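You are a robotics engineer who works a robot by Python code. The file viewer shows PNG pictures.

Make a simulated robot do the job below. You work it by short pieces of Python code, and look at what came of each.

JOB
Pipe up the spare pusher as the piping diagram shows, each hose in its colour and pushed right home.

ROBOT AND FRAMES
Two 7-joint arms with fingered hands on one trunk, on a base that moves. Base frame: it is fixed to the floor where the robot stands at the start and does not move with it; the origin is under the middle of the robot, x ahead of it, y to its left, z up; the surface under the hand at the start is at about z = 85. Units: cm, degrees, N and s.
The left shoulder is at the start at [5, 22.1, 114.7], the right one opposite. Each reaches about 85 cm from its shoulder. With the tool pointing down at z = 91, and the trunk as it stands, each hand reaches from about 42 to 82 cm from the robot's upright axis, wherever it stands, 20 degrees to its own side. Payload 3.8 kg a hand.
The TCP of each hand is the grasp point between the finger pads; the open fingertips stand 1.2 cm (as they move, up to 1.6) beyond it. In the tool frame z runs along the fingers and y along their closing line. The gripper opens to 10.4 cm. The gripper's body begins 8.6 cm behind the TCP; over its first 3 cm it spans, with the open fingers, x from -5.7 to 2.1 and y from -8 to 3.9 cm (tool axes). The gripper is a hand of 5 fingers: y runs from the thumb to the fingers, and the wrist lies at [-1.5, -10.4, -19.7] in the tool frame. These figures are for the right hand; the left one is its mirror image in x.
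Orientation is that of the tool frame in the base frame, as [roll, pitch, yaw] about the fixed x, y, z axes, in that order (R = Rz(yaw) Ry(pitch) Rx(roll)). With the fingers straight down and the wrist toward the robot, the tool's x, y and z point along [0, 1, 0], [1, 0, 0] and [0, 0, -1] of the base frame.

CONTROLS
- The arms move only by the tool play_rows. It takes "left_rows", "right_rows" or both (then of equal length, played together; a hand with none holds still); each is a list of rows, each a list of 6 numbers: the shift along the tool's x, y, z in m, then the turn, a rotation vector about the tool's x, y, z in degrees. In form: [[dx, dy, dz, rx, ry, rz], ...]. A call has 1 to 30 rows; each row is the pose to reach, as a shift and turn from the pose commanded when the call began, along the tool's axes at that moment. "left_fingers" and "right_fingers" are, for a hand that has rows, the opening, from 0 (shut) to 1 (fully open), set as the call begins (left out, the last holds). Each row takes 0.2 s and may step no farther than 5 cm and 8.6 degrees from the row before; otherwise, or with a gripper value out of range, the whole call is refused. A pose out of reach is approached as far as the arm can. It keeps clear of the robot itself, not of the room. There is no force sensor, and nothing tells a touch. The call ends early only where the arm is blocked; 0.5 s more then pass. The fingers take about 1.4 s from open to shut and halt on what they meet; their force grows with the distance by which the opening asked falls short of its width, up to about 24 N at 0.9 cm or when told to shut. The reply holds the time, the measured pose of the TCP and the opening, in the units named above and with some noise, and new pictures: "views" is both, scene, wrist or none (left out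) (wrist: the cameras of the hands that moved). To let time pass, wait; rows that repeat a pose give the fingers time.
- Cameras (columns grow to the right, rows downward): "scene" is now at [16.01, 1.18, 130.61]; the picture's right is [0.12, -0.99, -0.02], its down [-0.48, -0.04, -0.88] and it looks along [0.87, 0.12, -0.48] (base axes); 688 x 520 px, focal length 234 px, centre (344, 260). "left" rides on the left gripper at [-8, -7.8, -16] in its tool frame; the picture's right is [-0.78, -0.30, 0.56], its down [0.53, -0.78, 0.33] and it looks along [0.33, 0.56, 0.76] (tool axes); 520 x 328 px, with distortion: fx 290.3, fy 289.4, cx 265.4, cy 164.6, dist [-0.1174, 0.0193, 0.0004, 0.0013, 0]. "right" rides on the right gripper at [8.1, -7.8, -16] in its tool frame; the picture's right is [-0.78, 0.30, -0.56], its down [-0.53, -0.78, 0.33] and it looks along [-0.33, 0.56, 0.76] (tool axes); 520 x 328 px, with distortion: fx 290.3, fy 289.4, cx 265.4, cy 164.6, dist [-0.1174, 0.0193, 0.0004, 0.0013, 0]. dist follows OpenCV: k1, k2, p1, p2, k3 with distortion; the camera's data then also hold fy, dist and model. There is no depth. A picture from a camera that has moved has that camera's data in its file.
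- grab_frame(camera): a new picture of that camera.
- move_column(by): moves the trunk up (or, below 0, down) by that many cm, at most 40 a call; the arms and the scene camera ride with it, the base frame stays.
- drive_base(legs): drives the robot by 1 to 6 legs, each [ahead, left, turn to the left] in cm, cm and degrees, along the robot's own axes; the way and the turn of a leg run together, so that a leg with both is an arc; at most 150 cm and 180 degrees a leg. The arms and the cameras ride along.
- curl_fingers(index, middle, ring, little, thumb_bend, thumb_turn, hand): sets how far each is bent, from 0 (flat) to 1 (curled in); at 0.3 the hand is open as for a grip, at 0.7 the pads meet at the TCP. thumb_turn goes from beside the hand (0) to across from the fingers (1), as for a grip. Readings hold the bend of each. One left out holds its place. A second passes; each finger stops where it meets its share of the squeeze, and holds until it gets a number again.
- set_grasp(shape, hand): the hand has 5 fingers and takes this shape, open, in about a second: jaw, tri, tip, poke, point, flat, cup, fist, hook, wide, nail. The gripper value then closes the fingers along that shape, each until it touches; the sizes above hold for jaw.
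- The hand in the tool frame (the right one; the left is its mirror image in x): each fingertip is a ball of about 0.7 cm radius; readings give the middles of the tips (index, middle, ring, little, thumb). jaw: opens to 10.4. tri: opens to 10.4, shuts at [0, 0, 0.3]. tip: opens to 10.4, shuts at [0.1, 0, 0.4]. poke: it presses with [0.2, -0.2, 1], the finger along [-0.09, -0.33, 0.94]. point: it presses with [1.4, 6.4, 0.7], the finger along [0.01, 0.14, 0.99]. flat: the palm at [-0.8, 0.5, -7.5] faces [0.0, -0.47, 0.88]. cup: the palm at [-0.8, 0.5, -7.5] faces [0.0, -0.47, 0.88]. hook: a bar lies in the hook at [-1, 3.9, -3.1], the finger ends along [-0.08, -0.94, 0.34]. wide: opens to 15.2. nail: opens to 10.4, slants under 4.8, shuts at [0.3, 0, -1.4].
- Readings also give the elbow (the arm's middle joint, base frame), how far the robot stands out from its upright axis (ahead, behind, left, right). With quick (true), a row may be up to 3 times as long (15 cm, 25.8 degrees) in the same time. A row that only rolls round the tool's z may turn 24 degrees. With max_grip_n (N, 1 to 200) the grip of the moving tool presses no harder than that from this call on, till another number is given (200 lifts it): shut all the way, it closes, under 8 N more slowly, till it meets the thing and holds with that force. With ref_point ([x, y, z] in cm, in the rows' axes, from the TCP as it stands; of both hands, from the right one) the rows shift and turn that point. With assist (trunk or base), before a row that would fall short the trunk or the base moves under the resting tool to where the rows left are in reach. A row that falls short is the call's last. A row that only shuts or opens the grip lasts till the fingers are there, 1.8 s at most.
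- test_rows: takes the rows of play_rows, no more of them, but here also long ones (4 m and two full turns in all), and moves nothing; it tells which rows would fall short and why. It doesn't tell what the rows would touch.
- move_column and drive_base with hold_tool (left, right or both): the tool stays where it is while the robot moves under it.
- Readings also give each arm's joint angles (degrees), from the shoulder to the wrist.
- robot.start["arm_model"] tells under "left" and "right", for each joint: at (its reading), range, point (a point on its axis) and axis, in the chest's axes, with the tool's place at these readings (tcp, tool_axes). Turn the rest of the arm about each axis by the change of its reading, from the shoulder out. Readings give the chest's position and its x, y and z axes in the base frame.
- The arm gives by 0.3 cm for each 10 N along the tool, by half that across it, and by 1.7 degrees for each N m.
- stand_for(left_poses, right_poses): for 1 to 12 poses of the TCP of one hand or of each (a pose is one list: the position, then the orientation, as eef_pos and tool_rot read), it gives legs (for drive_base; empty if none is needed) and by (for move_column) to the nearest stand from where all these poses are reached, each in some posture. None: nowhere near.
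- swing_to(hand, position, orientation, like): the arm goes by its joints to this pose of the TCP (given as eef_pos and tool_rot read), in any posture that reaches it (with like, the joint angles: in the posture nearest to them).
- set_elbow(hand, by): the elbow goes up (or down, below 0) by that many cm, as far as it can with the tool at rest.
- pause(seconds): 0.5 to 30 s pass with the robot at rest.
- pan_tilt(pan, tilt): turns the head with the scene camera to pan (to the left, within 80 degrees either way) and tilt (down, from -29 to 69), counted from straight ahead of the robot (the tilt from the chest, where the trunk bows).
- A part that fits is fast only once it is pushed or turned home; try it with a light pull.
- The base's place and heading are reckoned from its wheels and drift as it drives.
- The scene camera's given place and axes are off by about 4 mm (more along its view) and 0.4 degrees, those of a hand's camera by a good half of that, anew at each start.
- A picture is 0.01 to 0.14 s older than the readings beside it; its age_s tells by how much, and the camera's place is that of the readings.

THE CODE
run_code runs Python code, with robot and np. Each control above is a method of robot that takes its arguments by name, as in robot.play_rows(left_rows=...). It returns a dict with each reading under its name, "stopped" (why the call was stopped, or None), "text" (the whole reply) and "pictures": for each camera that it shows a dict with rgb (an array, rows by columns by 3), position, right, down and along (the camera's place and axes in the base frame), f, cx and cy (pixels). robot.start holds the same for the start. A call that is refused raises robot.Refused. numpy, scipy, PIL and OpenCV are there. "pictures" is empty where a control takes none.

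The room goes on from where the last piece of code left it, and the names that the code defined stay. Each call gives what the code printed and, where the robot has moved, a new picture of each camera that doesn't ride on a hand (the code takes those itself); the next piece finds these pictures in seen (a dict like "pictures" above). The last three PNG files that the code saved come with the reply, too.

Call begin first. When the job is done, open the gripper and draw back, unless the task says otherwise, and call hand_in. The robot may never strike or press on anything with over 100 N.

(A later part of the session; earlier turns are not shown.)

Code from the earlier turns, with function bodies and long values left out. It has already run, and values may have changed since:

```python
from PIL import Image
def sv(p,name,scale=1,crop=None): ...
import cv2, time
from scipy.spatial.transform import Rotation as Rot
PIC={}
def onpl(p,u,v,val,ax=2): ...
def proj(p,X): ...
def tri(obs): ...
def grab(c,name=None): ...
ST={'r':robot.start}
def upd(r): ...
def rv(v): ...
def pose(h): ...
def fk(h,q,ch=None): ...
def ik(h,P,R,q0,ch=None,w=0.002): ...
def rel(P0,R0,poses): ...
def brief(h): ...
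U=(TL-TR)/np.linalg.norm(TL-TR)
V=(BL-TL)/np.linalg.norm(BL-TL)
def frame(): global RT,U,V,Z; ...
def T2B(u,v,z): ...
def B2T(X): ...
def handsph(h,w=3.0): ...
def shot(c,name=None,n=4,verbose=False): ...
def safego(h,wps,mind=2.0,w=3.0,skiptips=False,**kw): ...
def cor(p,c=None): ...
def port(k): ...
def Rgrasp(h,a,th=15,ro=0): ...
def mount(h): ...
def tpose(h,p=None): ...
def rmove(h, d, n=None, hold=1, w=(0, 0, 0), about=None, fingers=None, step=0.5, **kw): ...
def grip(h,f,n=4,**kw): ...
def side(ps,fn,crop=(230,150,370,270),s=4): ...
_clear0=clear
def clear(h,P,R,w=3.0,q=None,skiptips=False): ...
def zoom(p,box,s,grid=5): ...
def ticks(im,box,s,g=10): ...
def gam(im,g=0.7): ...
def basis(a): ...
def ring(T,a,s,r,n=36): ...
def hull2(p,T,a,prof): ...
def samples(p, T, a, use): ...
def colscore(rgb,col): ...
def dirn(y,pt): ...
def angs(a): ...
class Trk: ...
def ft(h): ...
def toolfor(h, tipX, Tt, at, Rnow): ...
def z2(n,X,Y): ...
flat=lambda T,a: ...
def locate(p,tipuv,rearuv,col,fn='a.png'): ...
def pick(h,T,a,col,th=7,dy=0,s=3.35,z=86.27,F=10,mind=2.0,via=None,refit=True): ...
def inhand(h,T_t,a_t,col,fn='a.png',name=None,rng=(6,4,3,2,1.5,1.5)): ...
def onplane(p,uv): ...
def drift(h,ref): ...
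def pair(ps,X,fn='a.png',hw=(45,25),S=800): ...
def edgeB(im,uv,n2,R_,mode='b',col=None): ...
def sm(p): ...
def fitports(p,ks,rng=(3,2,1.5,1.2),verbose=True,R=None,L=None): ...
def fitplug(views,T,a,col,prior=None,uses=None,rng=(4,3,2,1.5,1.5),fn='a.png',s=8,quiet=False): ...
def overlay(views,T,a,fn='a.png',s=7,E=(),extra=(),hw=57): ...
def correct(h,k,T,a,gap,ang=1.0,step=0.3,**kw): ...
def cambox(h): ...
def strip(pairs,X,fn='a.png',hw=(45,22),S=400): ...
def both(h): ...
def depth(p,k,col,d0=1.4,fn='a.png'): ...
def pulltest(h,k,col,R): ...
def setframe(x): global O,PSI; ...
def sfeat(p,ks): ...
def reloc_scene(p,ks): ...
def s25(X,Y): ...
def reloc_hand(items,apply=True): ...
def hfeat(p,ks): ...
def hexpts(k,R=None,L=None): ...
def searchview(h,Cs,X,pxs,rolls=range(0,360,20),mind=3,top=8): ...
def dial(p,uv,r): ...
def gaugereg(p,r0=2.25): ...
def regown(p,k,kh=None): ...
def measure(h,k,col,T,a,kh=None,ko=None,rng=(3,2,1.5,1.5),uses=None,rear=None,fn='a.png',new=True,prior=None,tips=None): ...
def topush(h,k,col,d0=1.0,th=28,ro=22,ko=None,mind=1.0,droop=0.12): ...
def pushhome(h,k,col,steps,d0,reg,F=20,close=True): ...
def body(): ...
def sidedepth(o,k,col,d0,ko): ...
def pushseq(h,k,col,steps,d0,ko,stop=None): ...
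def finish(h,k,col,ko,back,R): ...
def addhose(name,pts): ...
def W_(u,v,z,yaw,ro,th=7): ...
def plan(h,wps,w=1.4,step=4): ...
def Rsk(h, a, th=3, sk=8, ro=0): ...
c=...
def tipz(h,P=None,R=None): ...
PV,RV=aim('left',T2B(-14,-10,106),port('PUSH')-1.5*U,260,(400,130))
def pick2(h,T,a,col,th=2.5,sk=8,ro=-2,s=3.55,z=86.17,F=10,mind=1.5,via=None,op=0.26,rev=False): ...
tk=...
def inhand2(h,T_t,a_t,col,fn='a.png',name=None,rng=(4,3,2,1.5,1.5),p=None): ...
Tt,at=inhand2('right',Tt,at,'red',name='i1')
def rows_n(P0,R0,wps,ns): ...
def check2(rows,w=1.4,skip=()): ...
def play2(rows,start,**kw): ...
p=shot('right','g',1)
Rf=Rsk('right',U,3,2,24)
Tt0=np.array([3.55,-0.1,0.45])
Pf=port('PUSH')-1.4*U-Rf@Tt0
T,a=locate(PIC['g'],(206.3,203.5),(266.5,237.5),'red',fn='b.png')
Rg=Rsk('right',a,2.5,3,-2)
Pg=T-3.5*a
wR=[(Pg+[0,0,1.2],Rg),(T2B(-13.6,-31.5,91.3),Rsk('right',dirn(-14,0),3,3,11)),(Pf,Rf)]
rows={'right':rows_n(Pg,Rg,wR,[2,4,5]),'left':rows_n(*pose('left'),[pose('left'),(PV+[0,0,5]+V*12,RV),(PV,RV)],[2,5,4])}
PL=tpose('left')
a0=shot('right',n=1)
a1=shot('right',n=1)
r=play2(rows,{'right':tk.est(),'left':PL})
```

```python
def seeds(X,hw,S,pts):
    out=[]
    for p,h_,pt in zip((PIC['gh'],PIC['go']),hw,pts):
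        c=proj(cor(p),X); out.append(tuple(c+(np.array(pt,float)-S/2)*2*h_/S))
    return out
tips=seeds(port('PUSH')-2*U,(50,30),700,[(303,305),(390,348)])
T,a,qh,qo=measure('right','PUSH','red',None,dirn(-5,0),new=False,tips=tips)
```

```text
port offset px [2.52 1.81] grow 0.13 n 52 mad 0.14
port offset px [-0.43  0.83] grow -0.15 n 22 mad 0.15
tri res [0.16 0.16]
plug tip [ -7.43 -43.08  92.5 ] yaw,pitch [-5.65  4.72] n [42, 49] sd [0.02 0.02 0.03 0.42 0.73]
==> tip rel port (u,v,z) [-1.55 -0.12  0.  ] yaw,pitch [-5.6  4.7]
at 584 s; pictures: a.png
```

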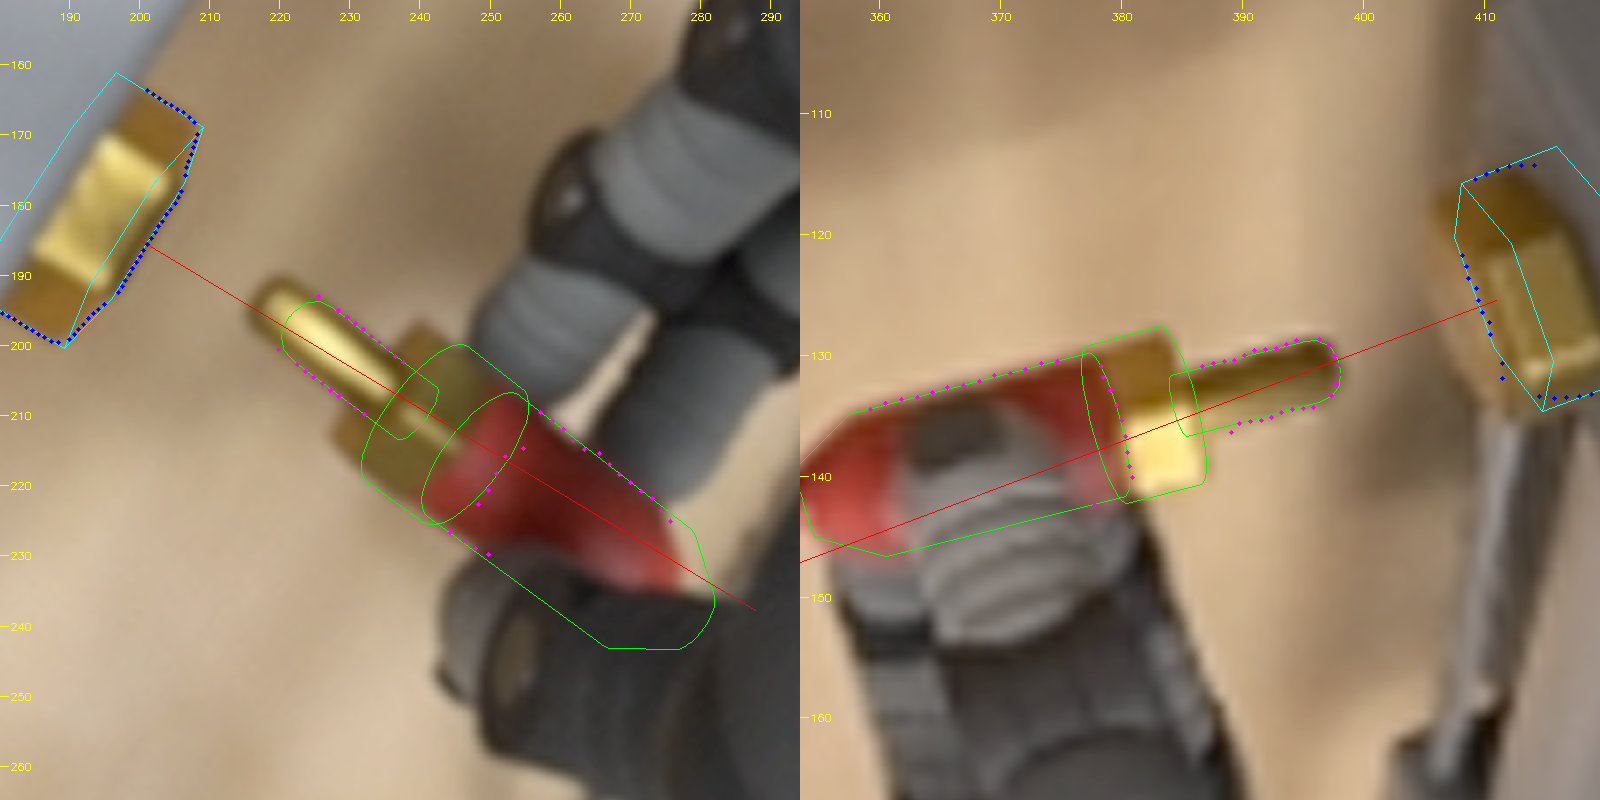

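```python
def shifted(p,d):
    q=dict(p); q['cx']=p['cx']+d[0]; q['cy']=p['cy']+d[1]; return q
qo=fitports(shifted(cor(PIC['go']),(-2.6,1.3)),['PUSH'],rng=(1.5,1.2,1.2))
fitports(cor(PIC['go']),['B'],rng=(5,3,2,1.5)); fitports(cor(PIC['go']),['A'],rng=(5,3,2,1.5))
T,e=tri([(qh,*tips[0]),(qo,*tips[1])]); print(e)
T,a=fitplug([qh,qo],T,dirn(-5.6,4.7),'red',rng=(2,1.5,1.5)); print(RT.T@(T-port('PUSH')),angs(a))
overlay([qh,qo],T+0.9*a*0,a,'a.png',hw=70)
```

```text
port offset px [-0.21  0.37] grow -0.16 n 33 mad 0.15
port offset px [-4.18  3.81] grow -0.09 n 53 mad 0.18
port offset px [-4.87  5.63] grow -0.25 n 91 mad 0.18
[0.02 0.02]
plug tip [ -7.04 -43.11  92.49] yaw,pitch [-5.47  4.58] n [53, 49] sd [0.02 0.01 0.03 0.36 0.75]
[-1.16 -0.15 -0.01] (np.float64(-5.474376315929637), np.float64(4.5780211963832125))
at 584 s; pictures: a.png
```

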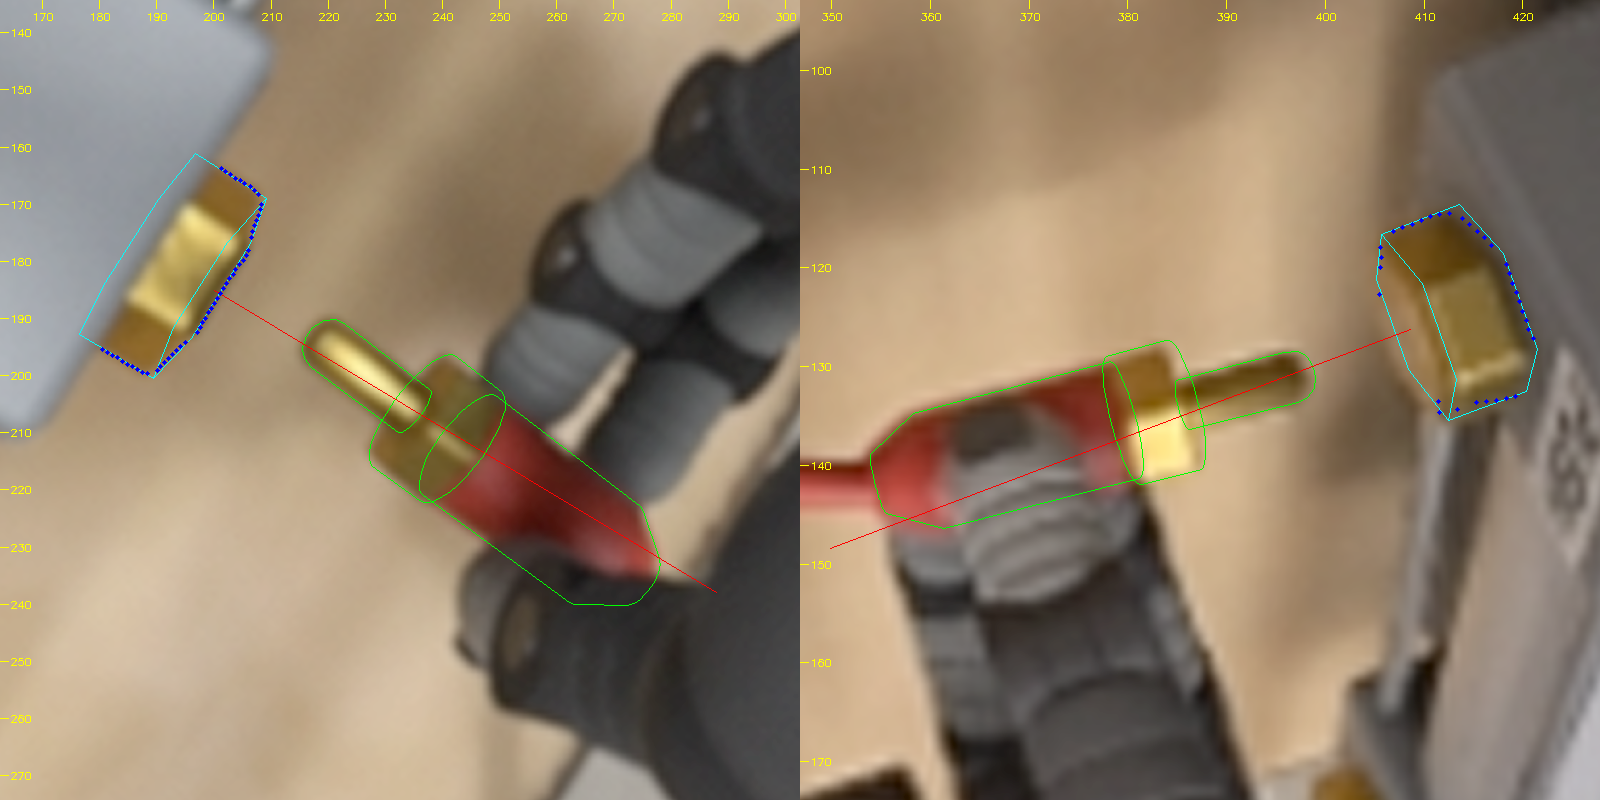

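```python
SH=np.array([-2.8,1.7])
def rego(po,ko,rng=(2,1.5,1.2),verbose=True): return fitports(shifted(cor(po),SH),ko,rng=rng,verbose=verbose)
def measure2(h,k,col,T,a,kh=None,ko=None,rng=(3,2,1.5,1.5),uses=None,fn='a.png',new=True,prior=None,tips=None):
    o='left' if h=='right' else 'right'
    if new: shot(h,'gh',1); shot(o,'go',1)
    qh=regown(PIC['gh'],k,kh); qo=rego(PIC['go'],ko or [k])
    if tips is not None: T,e=tri([(qh,*tips[0]),(qo,*tips[1])]); print('tri res',e)
    T,a=fitplug([qh,qo],T,a,col,prior,uses,rng=rng,fn=fn)
    print('==> tip rel port (u,v,z)',RT.T@(T-port(k)),'yaw,pitch',np.round(angs(a),1)); return T,a,qh,qo
def sidedepth(o,k,col,d0,ko):
    p=shot(o,n=1); q=rego(p,ko,rng=(2.5,2,1.5,1.2),verbose=False)
    prior=lambda T,a:np.r_[(RT.T@(T-port(k)))[1:]/0.04,(RT.T@a)[1]/0.02]
    T,a=fitplug([q],port(k)+d0*U,U,col,prior,[('sleeve',)],rng=(4,3,2,1.5),fn=None,quiet=True)
    return (T-port(k))@U,angs(a)[1],p
def camcube(h,P,R,hs=1.4):
    t,M=mount(h); c=P+R@t; M=R@M
    return B2T(np.array([c+M@np.array([i*hs,j*hs,-k*2.6]) for i in(-1,1) for j in(-1,1) for k in(0,1)]))
def corrw(a,at_):
    w=np.cross(a,at_); n=np.linalg.norm(w); return w/max(n,1e-9)*np.degrees(np.arcsin(n))
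P,R=tpose('right',PIC['gh']); aT=dirn(0,2.0); w=corrw(a,aT)
Pn=port('PUSH')+1.0*U+rv(w)@(P-T); cc=camcube('right',Pn,rv(w)@R); print(cc.round(1))
ok=not np.any((cc[:,0]>-0.3)&(cc[:,2]<109.5)); print(ok)
if ok:
    d=port('PUSH')-0.55*U-T; rmove('right',d,w=w,about=T,step=0.3,hold=1)
    T,a,qh,qo=measure2('right','PUSH','red',T+d,aT)
```

```text
[[  0.8 -42.2 110.2]
 [  1.6 -41.6 112.6]
 [ -0.9 -40.  110.2]
 [ -0.2 -39.4 112.6]
 [ -1.2 -43.8 111.2]
 [ -0.5 -43.2 113.6]
 [ -3.  -41.6 111.2]
 [ -2.2 -41.  113.6]]
True
rmove right asked [ 0.65 -0.23  0.2 ] got [ 0.94 -0.34  0.13] rot [-0.2   2.61  5.55] at [-10.17 -43.52  92.75] w 0.0
port offset px [ 1.67 -1.22] grow 0.24 n 35 mad 0.18
port offset px [ 0.26 -0.23] grow -0.25 n 33 mad 0.11
plug tip [ -6.12 -43.75  92.14] yaw,pitch [-39.38 -15.9 ] n [13, 8] sd [0.03 0.04 0.07 0.7  1.48]
==> tip rel port (u,v,z) [-0.24 -0.79 -0.36] yaw,pitch [-39.4 -15.9]
at 587 s; pictures: scene, a.png
```

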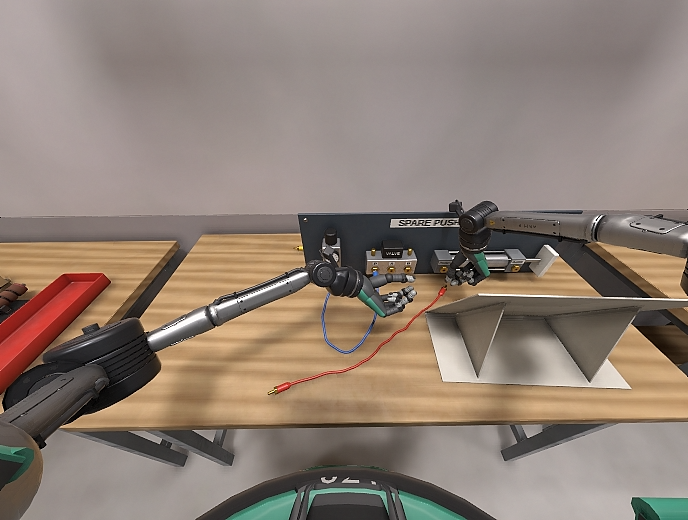

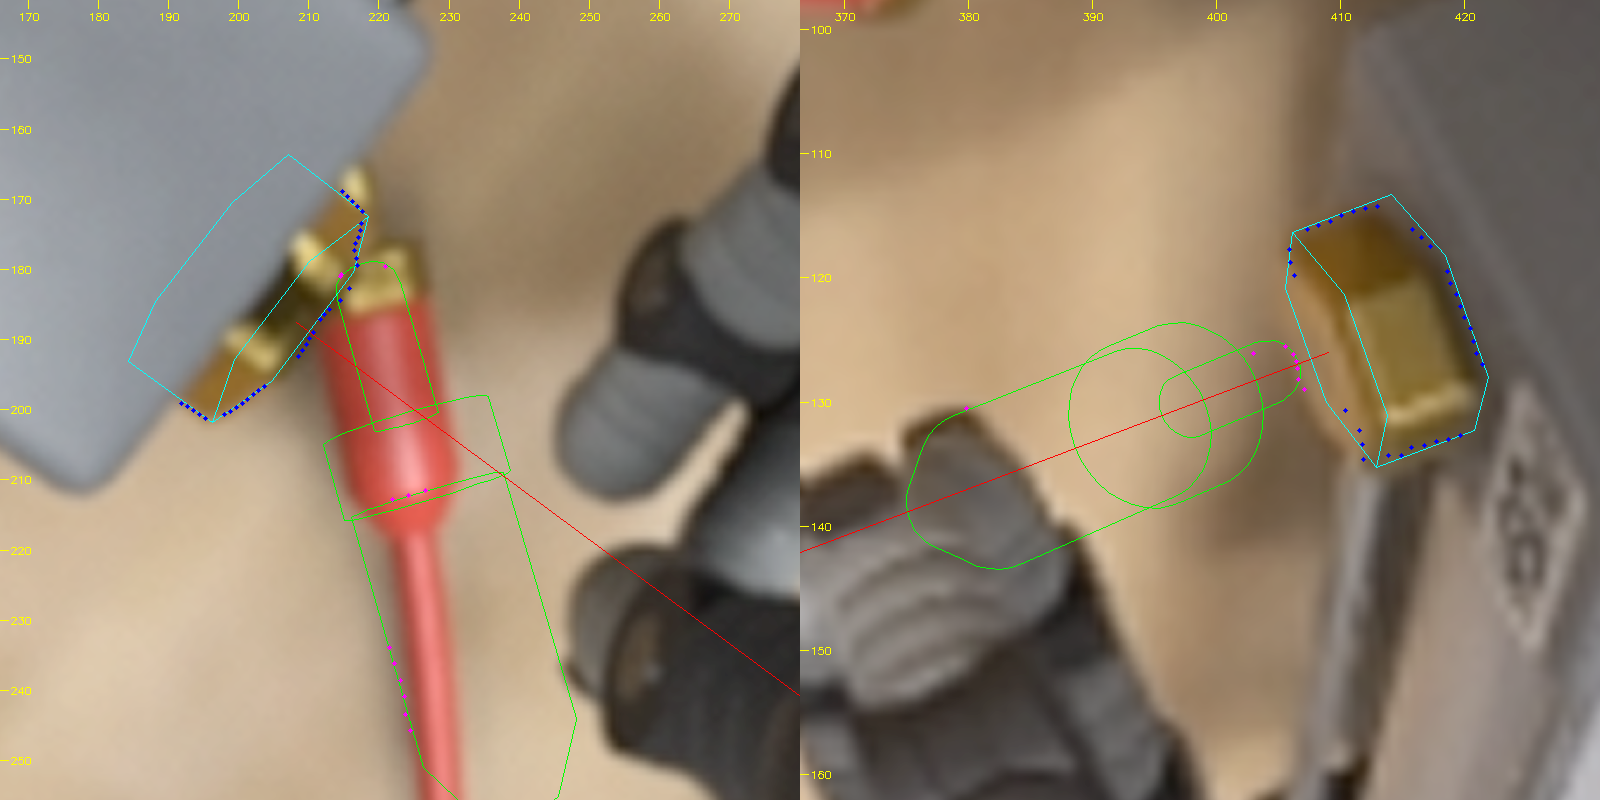

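```python
grip('right',0.14,3)
r=safego('left',[(PV+[0,0,5]+V*12,RV),(PV+[0,0,5]+V*38-6*U,RV)],3); assert r
P,R=pose('right')
Rq=Rgrasp('right',V,0,0)
r=safego('right',[(P+[0,0,6]-1.5*U,R),W_(-17,-30,103,0,18),W_(-22,-20,103,50,10),(T2B(-22,-12,103),Rq)],2.0); assert r
upd(robot.pause(seconds=0.5))
p=shot('left','q0',1); c=proj(cor(p),pose('right')[0]); print(c,B2T(p['position'])); sv(p,'a.png',2)
```

```text
grip 1.37 [0.64, 0.65, 0.95, 0.96, 0.65, 1.0] [[0.92, 1.41, 0.33], [-0.88, 1.42, 0.4], [0.03, -1.53, 0.32]]
path: worst clearance ('reg', 5.8, 'h22', 0) ik err 0.01 q end [ 28.75  88.16 -47.89 107.6  147.57 -58.65  95.25]
left pos [56.97, 9.67, 106.53] rot [-83.7, -9.2, -163.9] w 2.02 q [25.6, 88.4, -44.3, 108.1, 147.4, -58.5, 95.9] elb [20.33, 34.93, 126.17] t 591.7
path: worst clearance ('panel', 1.9, 'h22', 0) ik err 0.01 q end [ 113.45   20.57 -118.79  115.48 -120.02   66.58  -76.09]
NOT MOVED
Traceback (most recent call last):
  File "code119", line 5, in <module>
    r=safego('right',[(P+[0,0,6]-1.5*U,R),W_(-17,-30,103,0,18),W_(-22,-20,103,50,10),(T2B(-22,-12,103),Rq)],2.0); assert r
                                                                                                                         ^
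AssertionError
at 592 s; pictures: scene
```

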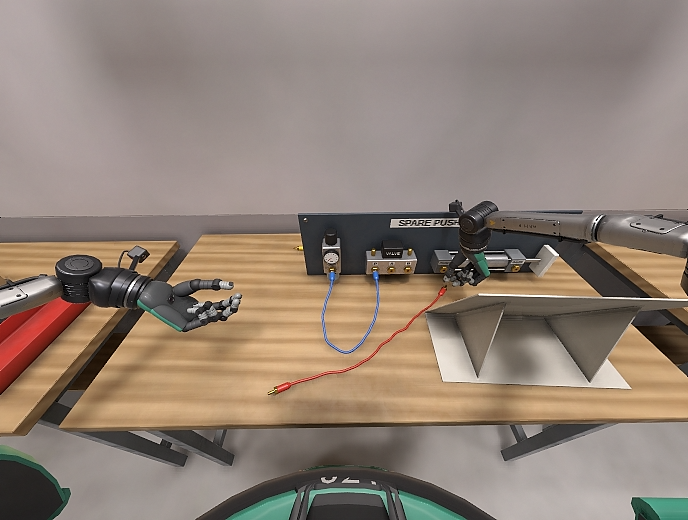

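```python
r=safego('right',[(P+[0,0,6]-1.5*U,R),W_(-17,-30,103,0,18),W_(-22,-20,103,50,10),(T2B(-19,-3,103),Rq)],1.5); assert r
upd(robot.pause(seconds=0.5))
ims=[]
def prof(label):
    p=shot('left',n=2); P,R=pose('right'); pc=cor(p); c=proj(pc,P+R@np.array([0,0,-3.0])); b=(c[0]-60,c[1]-60,c[0]+60,c[1]+60)
    im=cv2.resize(gam(zoom(p,b,4.5),0.6),(540,540)); im=cv2.rotate(im,cv2.ROTATE_180)
    cv2.putText(im,label,(5,20),0,0.7,(255,255,0),2); ims.append(im); print(label,ST['r']['right_gripper_width'],ST['r']['right_bend'],ST['r']['right_fingertips'])
prof('tri 1.4')
upd(robot.set_grasp(shape='nail',hand='right')); grip('right',0.26,5); prof('nail 2.6')
grip('right',0.135,4); prof('nail 1.4')
grip('right',0.0,4); prof('nail 0')
upd(robot.set_grasp(shape='tip',hand='right')); grip('right',0.135,6); prof('tip 1.4')
upd(robot.set_grasp(shape='jaw',hand='right')); grip('right',0.135,6); prof('jaw 1.4')
Image.fromarray(np.concatenate([np.concatenate(ims[:3],1),np.concatenate(ims[3:],1)])).save('a.png')
```

```text
path: worst clearance ('panel', 1.9, 'h22', 0) ik err 0.01 q end [ 108.82    3.98 -114.5    95.92 -114.44   67.33  -79.79]
right pos [65.09, -2.31, 103.13] rot [-179.9, 0.0, 96.5] w 1.38 q [108.5, 4.3, -113.9, 95.9, -114.6, 67.6, -80.4] elb [52.01, -35.2, 135.22] t 597.4
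tri 1.4 1.38 [0.64, 0.65, 0.95, 0.96, 0.65, 1.0] [[0.92, 1.41, 0.33], [-0.88, 1.42, 0.4], [-2.5, -0.71, -5.43], [-3.61, -0.79, -6.22], [0.03, -1.53, 0.32]]
grip 2.73 [0.71, 0.93, 0.95, 0.96, 0.5, 1.0] [[0.18, 2.03, -1.28], [-0.84, -0.35, -4.74], [0.18, -2.19, -1.45]]
nail 2.6 2.73 [0.71, 0.93, 0.95, 0.96, 0.5, 1.0] [[0.18, 2.03, -1.28], [-0.84, -0.35, -4.74], [-2.5, -0.71, -5.43], [-3.6, -0.77, -6.13], [0.18, -2.19, -1.45]]
grip 1.39 [0.73, 0.93, 0.95, 0.96, 0.5, 1.0] [[0.32, 1.44, -1.28], [-0.84, -0.35, -4.74], [0.32, -1.53, -1.49]]
nail 1.4 1.39 [0.73, 0.93, 0.95, 0.96, 0.5, 1.0] [[0.32, 1.44, -1.28], [-0.84, -0.35, -4.74], [-2.5, -0.71, -5.43], [-3.6, -0.77, -6.13], [0.32, -1.53, -1.49]]
grip 0.02 [0.77, 0.97, 0.99, 1.0, 0.5, 1.0] [[0.35, 0.3, -1.38], [-0.85, -0.47, -5.28], [0.16, -0.73, -1.44]]
nail 0 0.02 [0.77, 0.97, 0.99, 1.0, 0.5, 1.0] [[0.35, 0.3, -1.38], [-0.85, -0.47, -5.28], [-2.5, -0.71, -6.06], [-3.54, -0.61, -6.72], [0.16, -0.73, -1.44]]
grip 1.19 [0.64, 0.93, 0.95, 0.96, 0.65, 1.0] [[-0.01, 1.34, 0.41], [-0.77, -0.35, -4.72], [0.01, -1.47, 0.33]]
tip 1.4 1.19 [0.64, 0.93, 0.95, 0.96, 0.65, 1.0] [[-0.01, 1.34, 0.41], [-0.77, -0.35, -4.72], [-2.5, -0.68, -5.48], [-3.63, -0.78, -6.21], [0.01, -1.47, 0.33]]
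grip 1.37 [0.64, 0.65, 0.64, 0.65, 0.64, 1.0] [[0.53, 1.34, 0.41], [-1.07, 1.37, 0.35], [0.0, -1.56, 0.37]]
jaw 1.4 1.37 [0.64, 0.65, 0.64, 0.65, 0.64, 1.0] [[0.53, 1.34, 0.41], [-1.07, 1.37, 0.35], [-2.74, 1.5, 0.09], [-4.29, 1.66, -1.2], [0.0, -1.56, 0.37]]
at 612 s; pictures: scene, a.png
```

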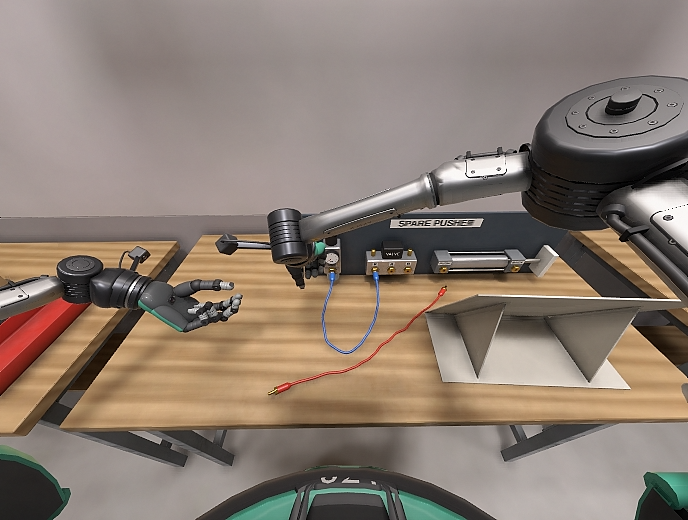

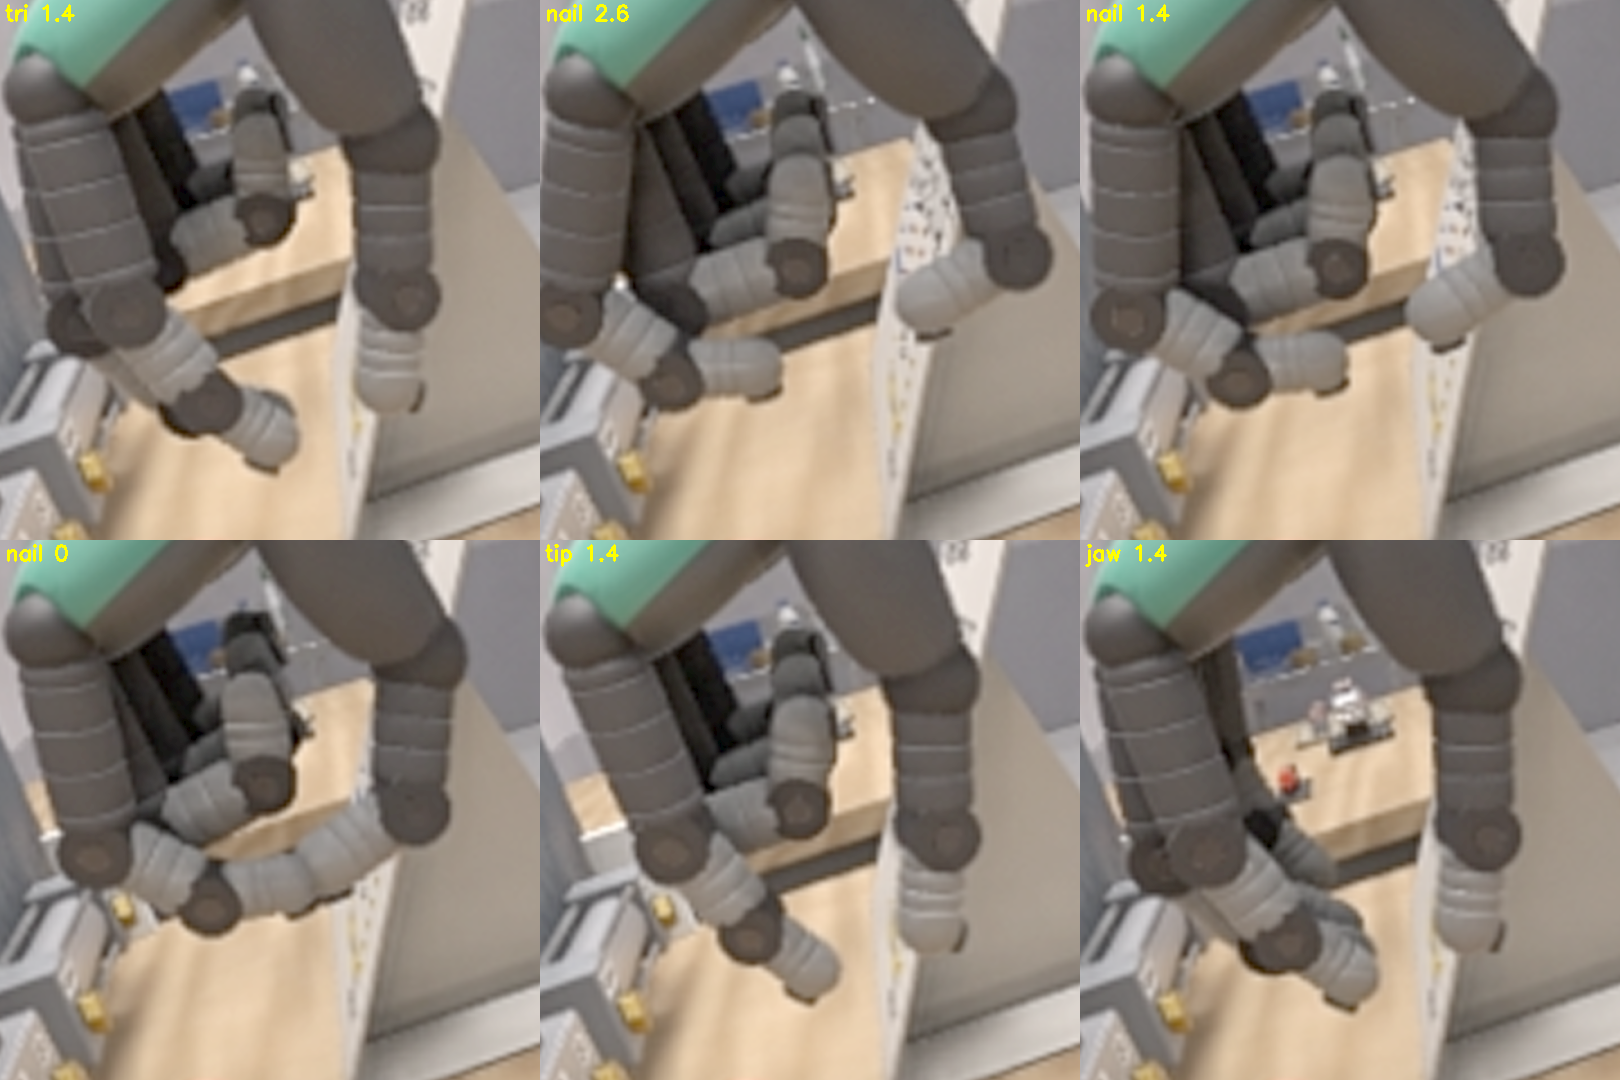

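```python
upd(robot.set_grasp(shape='tri',hand='right')); grip('right',0.2,5)
Rg=Rgrasp('right',dirn(-50,0),2,-2); Pg=T2B(-20.5,-28.7,86.3)
r=safego('right',[W_(-22,-18,102,30,5),(Pg+[0,0,8],Rg)],2.0); assert r
upd(robot.pause(seconds=0.5)); p=shot('right','g',1); im=np.array(p['rgb']); c=proj(cor(p),Pg-[0,0,0.8]); print(c)
cv2.circle(im,(int(c[0]),int(c[1])),3,(0,255,0),1); sv(dict(rgb=im),'a.png',2.5)
```

```text
grip 2.09 [0.62, 0.62, 0.95, 0.96, 0.62, 1.0] [[0.88, 1.68, 0.36], [-0.9, 1.83, 0.47], [-0.01, -1.9, 0.3]]
path: worst clearance ('stand', 2.8, 'h5', 18) ik err 0.01 q end [  91.31   16.41 -115.46   68.22  -76.36  105.02    8.97]
right pos [66.54, -28.42, 94.24] rot [177.8, -2.1, -44.0] w 2.09 q [90.1, 16.9, -114.4, 67.9, -77.6, 105.5, 9.1] elb [52.76, -41.78, 126.08] t 621.2
[211.48 245.92]
at 622 s; pictures: scene, a.png
```

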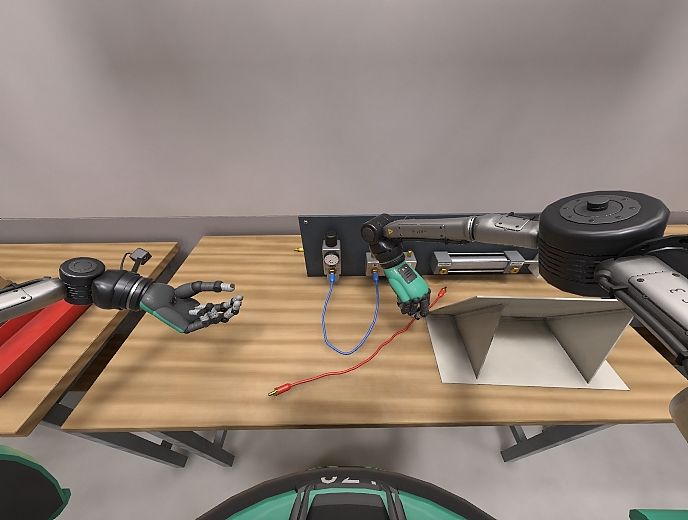

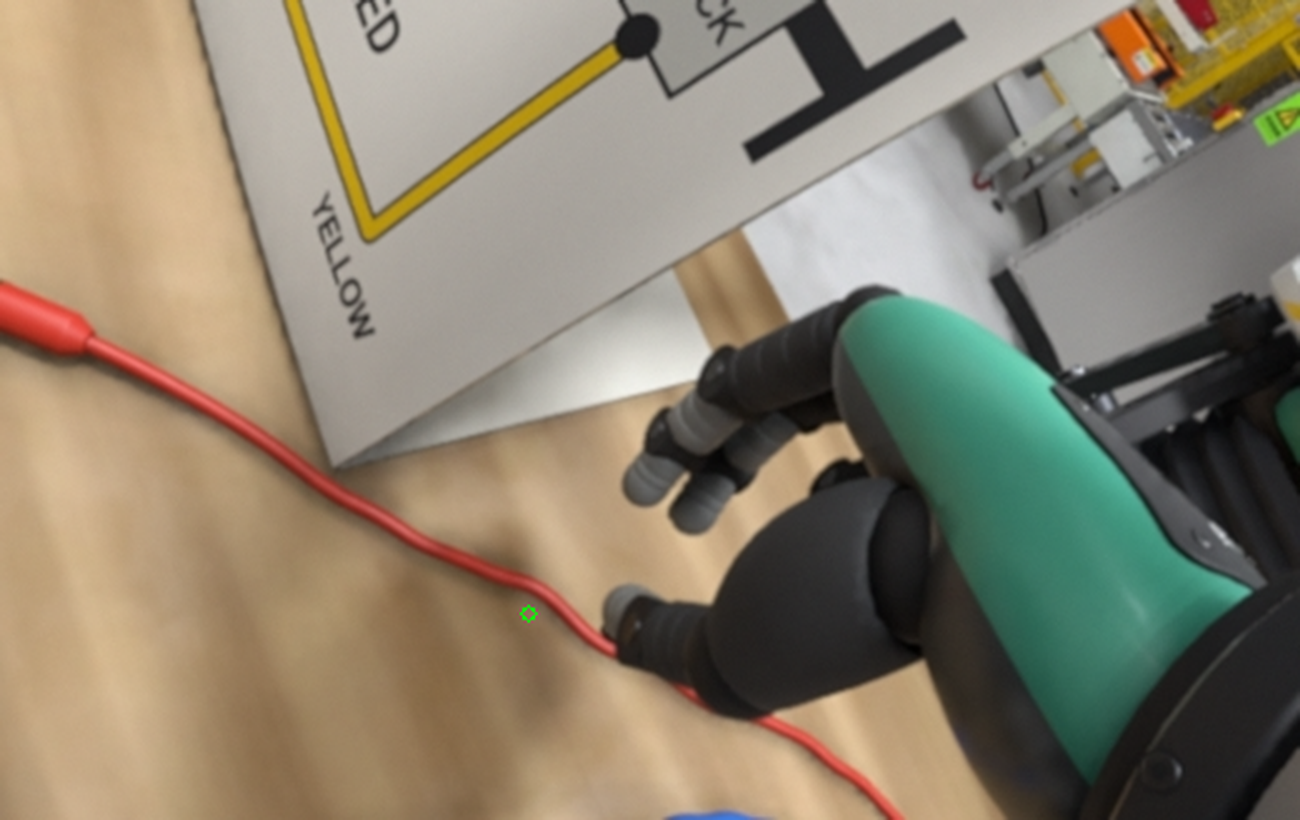

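```python
pc=cor(PIC['g']); X=onpl(pc,480/2.5,566/2.5,85.5); print(B2T(X))
Pg=X.copy(); Pg[2]=86.25
r=safego('right',[(Pg+[0,0,2.0],Rg)],1.2,skiptips=True,step=2,fingers=0.15,w=1.6); assert r
tk=Trk('right')
for dz in(0.6,0): tk.to(Pg+[0,0,dz],Rg)
grip('right',0.0,6,max_grip_n=3); a0=shot('right',n=1)
tk.to(T2B(-21.5,-26,86.25),step=0.6); a1=shot('right',n=1)
tk.to(T2B(-25.5,-22.5,86.25),step=0.6); a2=shot('right',n=1)
side([a0,a1,a2],'c.png',(0,0,330,328),1.6)
```

```text
[-19.57 -31.03  85.5 ]
path: worst clearance ('stand', 1.2, 'h5', 2) ik err 0.01 q end [  83.57   14.39 -117.13   58.57  -81.07  100.17    3.21]
right pos [67.76, -30.27, 88.31] rot [177.7, -1.9, -43.5] w 1.49 q [83.5, 14.2, -116.8, 58.2, -81.3, 100.7, 2.9] elb [52.28, -40.6, 122.89] t 622.9
to [-19.57 -31.03  86.85] meas-target [ 0.1   0.04 -0.11] [ 0.11  0.08 -0.04] [ 0.4  -0.33  0.17] w 1.53
to [-19.57 -31.03  86.25] meas-target [-0.11 -0.02  0.07] [0.05 0.03 0.08] [-0.12 -0.3   0.15] w 1.53
grip 0.0 [0.7, 0.7, 0.98, 0.99, 0.7, 1.0] [[1.04, 0.09, 0.43], [-0.82, 0.29, 0.58], [0.06, -0.89, 0.38]]
to [-21.5  -26.    86.25] meas-target [ 0.08 -0.27  0.21] [ 0.14 -0.34  0.3 ] [-0.26 -0.34 -0.01] w 0.0
to [-25.5  -22.5   86.25] meas-target [ 0.26 -0.23  0.21] [ 0.39 -0.3   0.19] [-0.2  -0.46 -0.08] w 0.0
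at 631 s; pictures: scene, c.png
```

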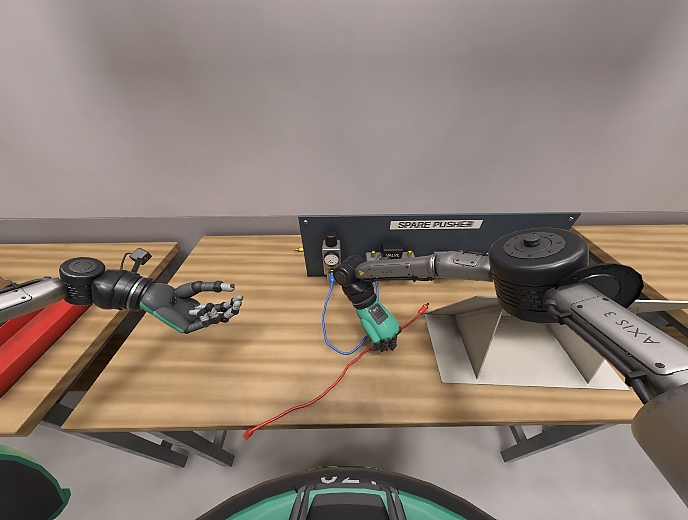

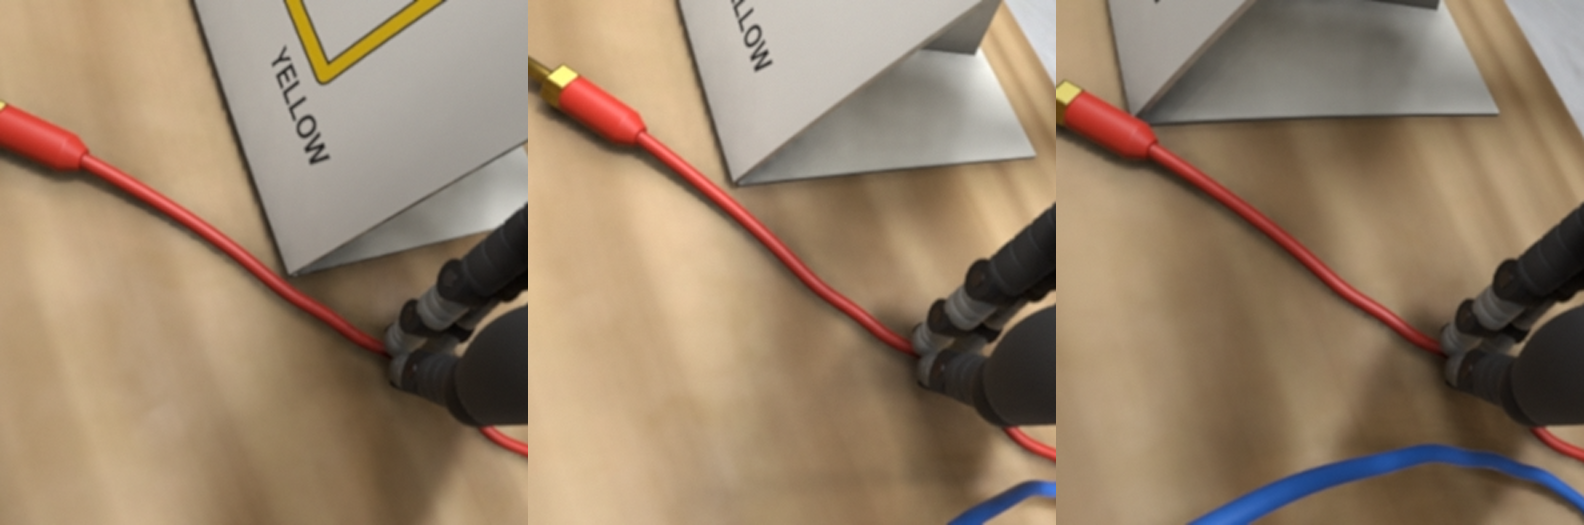

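```python
s0=dict(grab('scene'),cam='scene')
tk.to(T2B(-22.0,-25.5,86.25),step=0.5); s1=dict(grab('scene'),cam='scene')
tk.to(T2B(-19.6,-29.0,86.25),step=0.5); s2=dict(grab('scene'),cam='scene'); a2=shot('right',n=1)
side([s0,s1,s2],'c.png',(220,340,380,460),3.3); sv(a2,'a.png',2)
```

```text
to [-22.   -25.5   86.25] meas-target [-0.24  0.26  0.14] [-0.26  0.17  0.14] [0.16 0.12 0.1 ] w 0.0
to [-19.6  -29.    86.25] meas-target [-0.13  0.51  0.16] [-0.3   0.43  0.18] [0.2  0.12 0.15] w 0.0
at 640 s; pictures: scene, c.png, a.png
```

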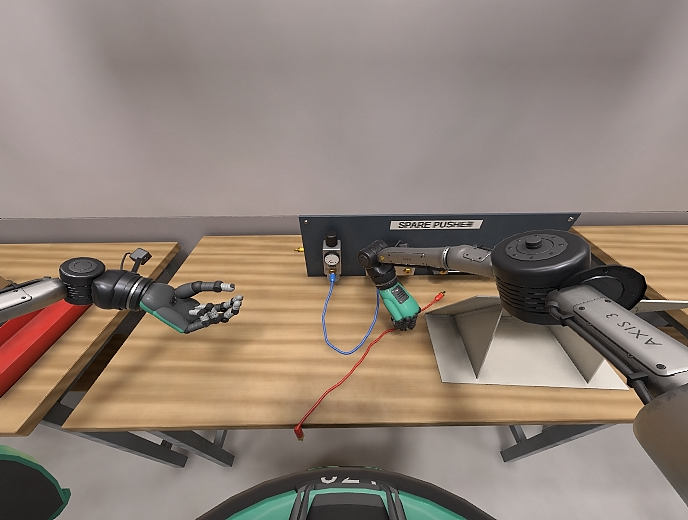

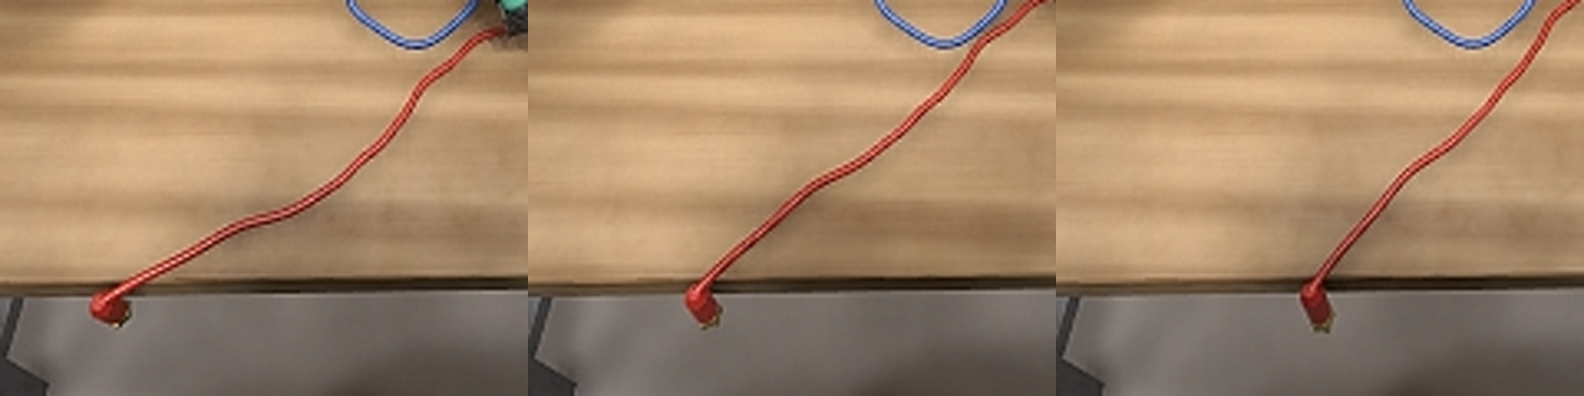

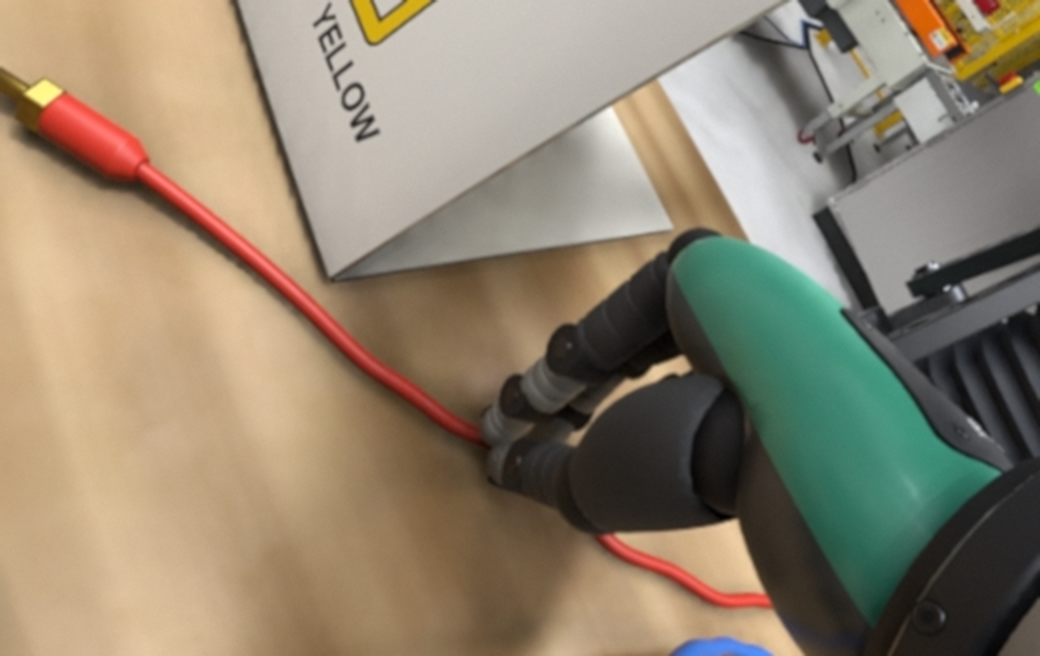

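```python
s=cor(s2); PIC['s7']=s
for px in [(298,428),(305,417),(313,409),(322,398),(336,385),(350,370),(360,358),(368,347),(385,333)]: print(px,B2T(onpl(s,*px,85.5)))
sv(s,'a.png',7,(270,330,400,450))
qL=np.array(ST['r']['left_joint angles'])
for yaw in (137,160,180,200):
  for uv in [(-38,-11.5),(-28,4)]:
    R=Rgrasp('left',dirn(yaw,0),2,-2); P=T2B(*uv,86.25); q,e,ea=ik('left',P,R,[40,50,-60,120,60,-70,150]); print(yaw,uv,q.round(0),round(e,1),round(ea,1),B2T(fk('left',q)[2][3]).round(0),B2T(fk('left',q)[2][5]).round(0),{k:v for k,v in clear('left',P,R,1.5,q).items() if v[0]<8})
print(ST['r']['stands out'] if 'stands out' in ST['r'] else [k for k in ST['r']])
```

```text
(298, 428) [-43.8   -2.46  85.5 ]
(305, 417) [-41.9   -3.69  85.5 ]
(313, 409) [-40.46  -5.26  85.5 ]
(322, 398) [-38.35  -7.09  85.5 ]
(336, 385) [-35.7  -10.18  85.5 ]
(350, 370) [-32.37 -13.54  85.5 ]
(360, 358) [-29.47 -16.16  85.5 ]
(368, 347) [-26.6  -18.44  85.5 ]
(385, 333) [-22.66 -23.46  85.5 ]
137 (-38, -11.5) [  58.   62. -127.  127.  163.   10.  171.] 11.8 43.2 [-50.  34. 118.] [-51.   8.  98.] {'blue': (7.8, 'h11'), 'table': (-0.1, 'h1')}
137 (-28, 4) [  89.   58. -146.   92.  163.  -44.  171.] 10.7 42.3 [-46.  33. 125.] [-31.  25.  97.] {'table': (-0.1, 'h1')}
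160 (-38, -11.5) [  4.  53. -79. 133. 163.  39. 171.] 10.6 38.7 [-62.  31. 109.] [-57.  -0. 100.] {'blue': (6.9, 'h11'), 'table': (-0.1, 'h1')}
160 (-28, 4) [ 19.  78. -79. 118. 163.  -4. 171.] 12.0 45.8 [-60.  38. 120.] [-47.  19.  96.] {'table': (-0.1, 'h1')}
180 (-38, -11.5) [ 49.  48. -87. 118.  69. -42. -25.] 0.0 0.0 [-47.  29. 114.] [-36.  -0. 106.] {'blue': (6.7, 'h11'), 'table': (-0.1, 'h1')}
180 (-28, 4) [ 32.  57. -54. 101.  95. -59. -65.] 0.0 0.0 [-52.  33. 114.] [-26.  15. 106.] {'table': (-0.1, 'h1')}
200 (-38, -11.5) [  78.   45. -121.  124.   31.  -28.   40.] 0.0 0.0 [-42.  28. 122.] [-40.  -0. 106.] {'blue': (7.1, 'h13'), 'table': (-0.1, 'h1')}
200 (-28, 4) [ 29.  63. -57. 109.  85. -43. -41.] 0.0 0.0 [-54.  35. 116.] [-30.  15. 106.] {'table': (-0.1, 'h1')}
[59.1, 37.9, 57.5, 35.3]
at 640 s; pictures: a.png
```

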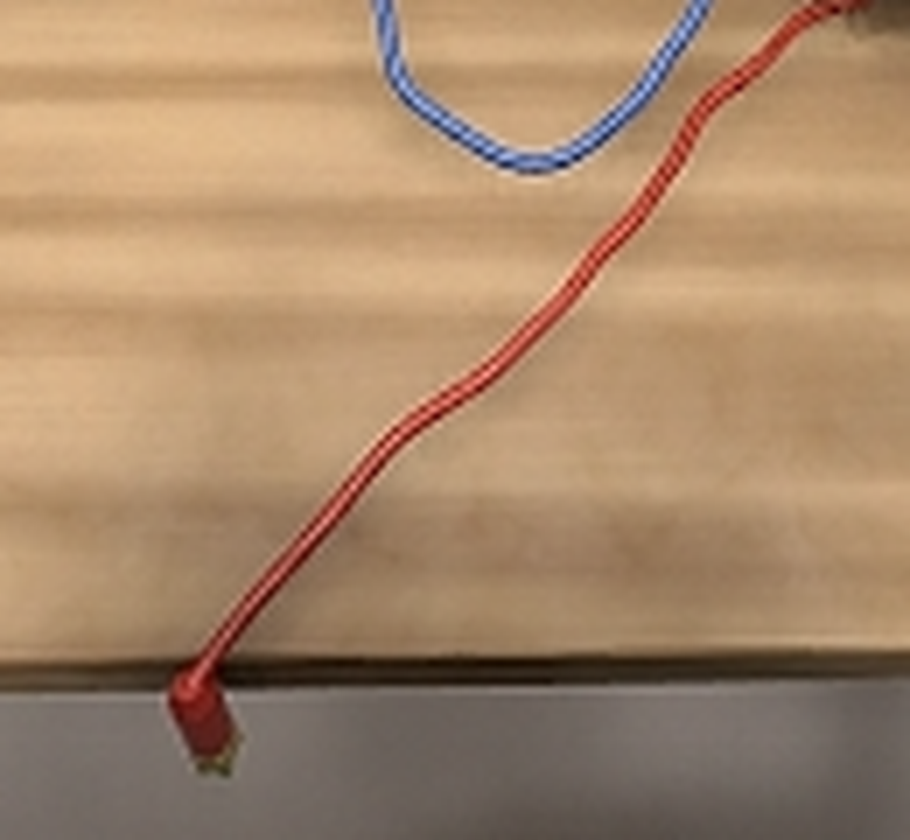

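```python
def RL(yaw,th=2,ro=-2): return Rgrasp('left',dirn(yaw,0),th,ro)
wps=[(T2B(-20,16,108),RL(-100,0,0)),(T2B(-27,6,102),RL(-160)),(T2B(-36.5,-7,94),RL(145))]
plan('left',wps+[(T2B(-37.5,-8.2,86.25),RL(145)),(T2B(-28,6,86.25),RL(145))],step=6)
```

```text
[-25.  11. 107.] [ 30.  84. -43. 105. 136. -65.  93.] [-58.  39. 125.] 0.0 {}
[-25.  11. 107.] [ 35.  80. -42. 103. 125. -71.  89.] [-57.  38. 124.] 0.0 {}
[-24.  12. 107.] [ 39.  78. -41. 102. 116. -75.  84.] [-56.  38. 123.] 0.0 {}
[-24.  12. 107.] [ 43.  75. -41. 103. 108. -78.  77.] [-55.  38. 123.] 0.0 {}
[-23.  13. 107.] [ 46.  74. -42. 105. 100. -80.  70.] [-54.  37. 123.] 0.0 {}
[-22.  14. 108.] [ 48.  74. -42. 107.  92. -80.  63.] [-54.  37. 123.] 0.0 {}
[-22.  14. 108.] [ 49.  74. -42. 111.  85. -78.  56.] [-54.  37. 123.] 0.0 {}
[-21.  15. 108.] [ 49.  76. -43. 115.  79. -75.  48.] [-55.  38. 124.] 0.0 {}
[-21.  15. 108.] [ 48.  78. -43. 119.  72. -70.  41.] [-56.  38. 124.] 0.0 {}
[-20.  16. 108.] [ 47.  81. -44. 124.  66. -63.  35.] [-57.  38. 125.] 0.0 {}
[-21.  14. 107.] [ 45.  83. -45. 124.  72. -57.  22.] [-57.  39. 126.] 0.0 {}
[-23.  12. 106.] [ 43.  83. -46. 124.  80. -53.   8.] [-57.  39. 125.] 0.0 {}
[-24.  10. 104.] [ 42.  81. -46. 124.  87. -52.  -7.] [-57.  38. 125.] 0.0 {}
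[-26.   8. 103.] [ 41.  78. -47. 122.  93. -53. -21.] [-56.  38. 123.] 0.0 {}
[-27.   6. 102.] [ 41.  74. -47. 120.  98. -57. -33.] [-55.  37. 122.] 0.0 {}
[-29.   3. 100.] [ 41.  68. -50. 120.  98. -62. -43.] [-53.  36. 119.] 0.0 {}
[-32.  -0.  98.] [ 42.  61. -54. 118.  97. -68. -52.] [-51.  34. 117.] 0.0 {}
[-34.  -4.  96.] [ 43.  53. -58. 116.  96. -73. -59.] [-49.  31. 115.] 0.0 {}
[-37.  -7.  94.] [ 45.  45. -64. 113.  94. -78. -66.] [-47.  28. 113.] 0.0 {}
[-37.  -8.  90.] [ 42.  43. -66. 110.  90. -75. -69.] [-47.  28. 112.] 0.0 {'table': (3.8, 'h1')}
[-38.  -8.  86.] [ 40.  41. -68. 106.  88. -72. -72.] [-48.  27. 110.] 0.0 {'table': (-0.1, 'h1')}
[-34.  -3.  86.] [ 40.  45. -65. 101.  93. -75. -80.] [-48.  28. 112.] 0.0 {'table': (-0.1, 'h1')}
[-31.   1.  86.] [ 42.  47. -63.  95.  97. -79. -88.] [-48.  29. 113.] 0.0 {'table': (-0.1, 'h1')}
[-28.   6.  86.] [ 44.  48. -61.  86. 100. -83. -97.] [-48.  30. 113.] 0.0 {'table': (-0.1, 'h1')}
at 640 s; pictures: none, as the robot has not moved
```

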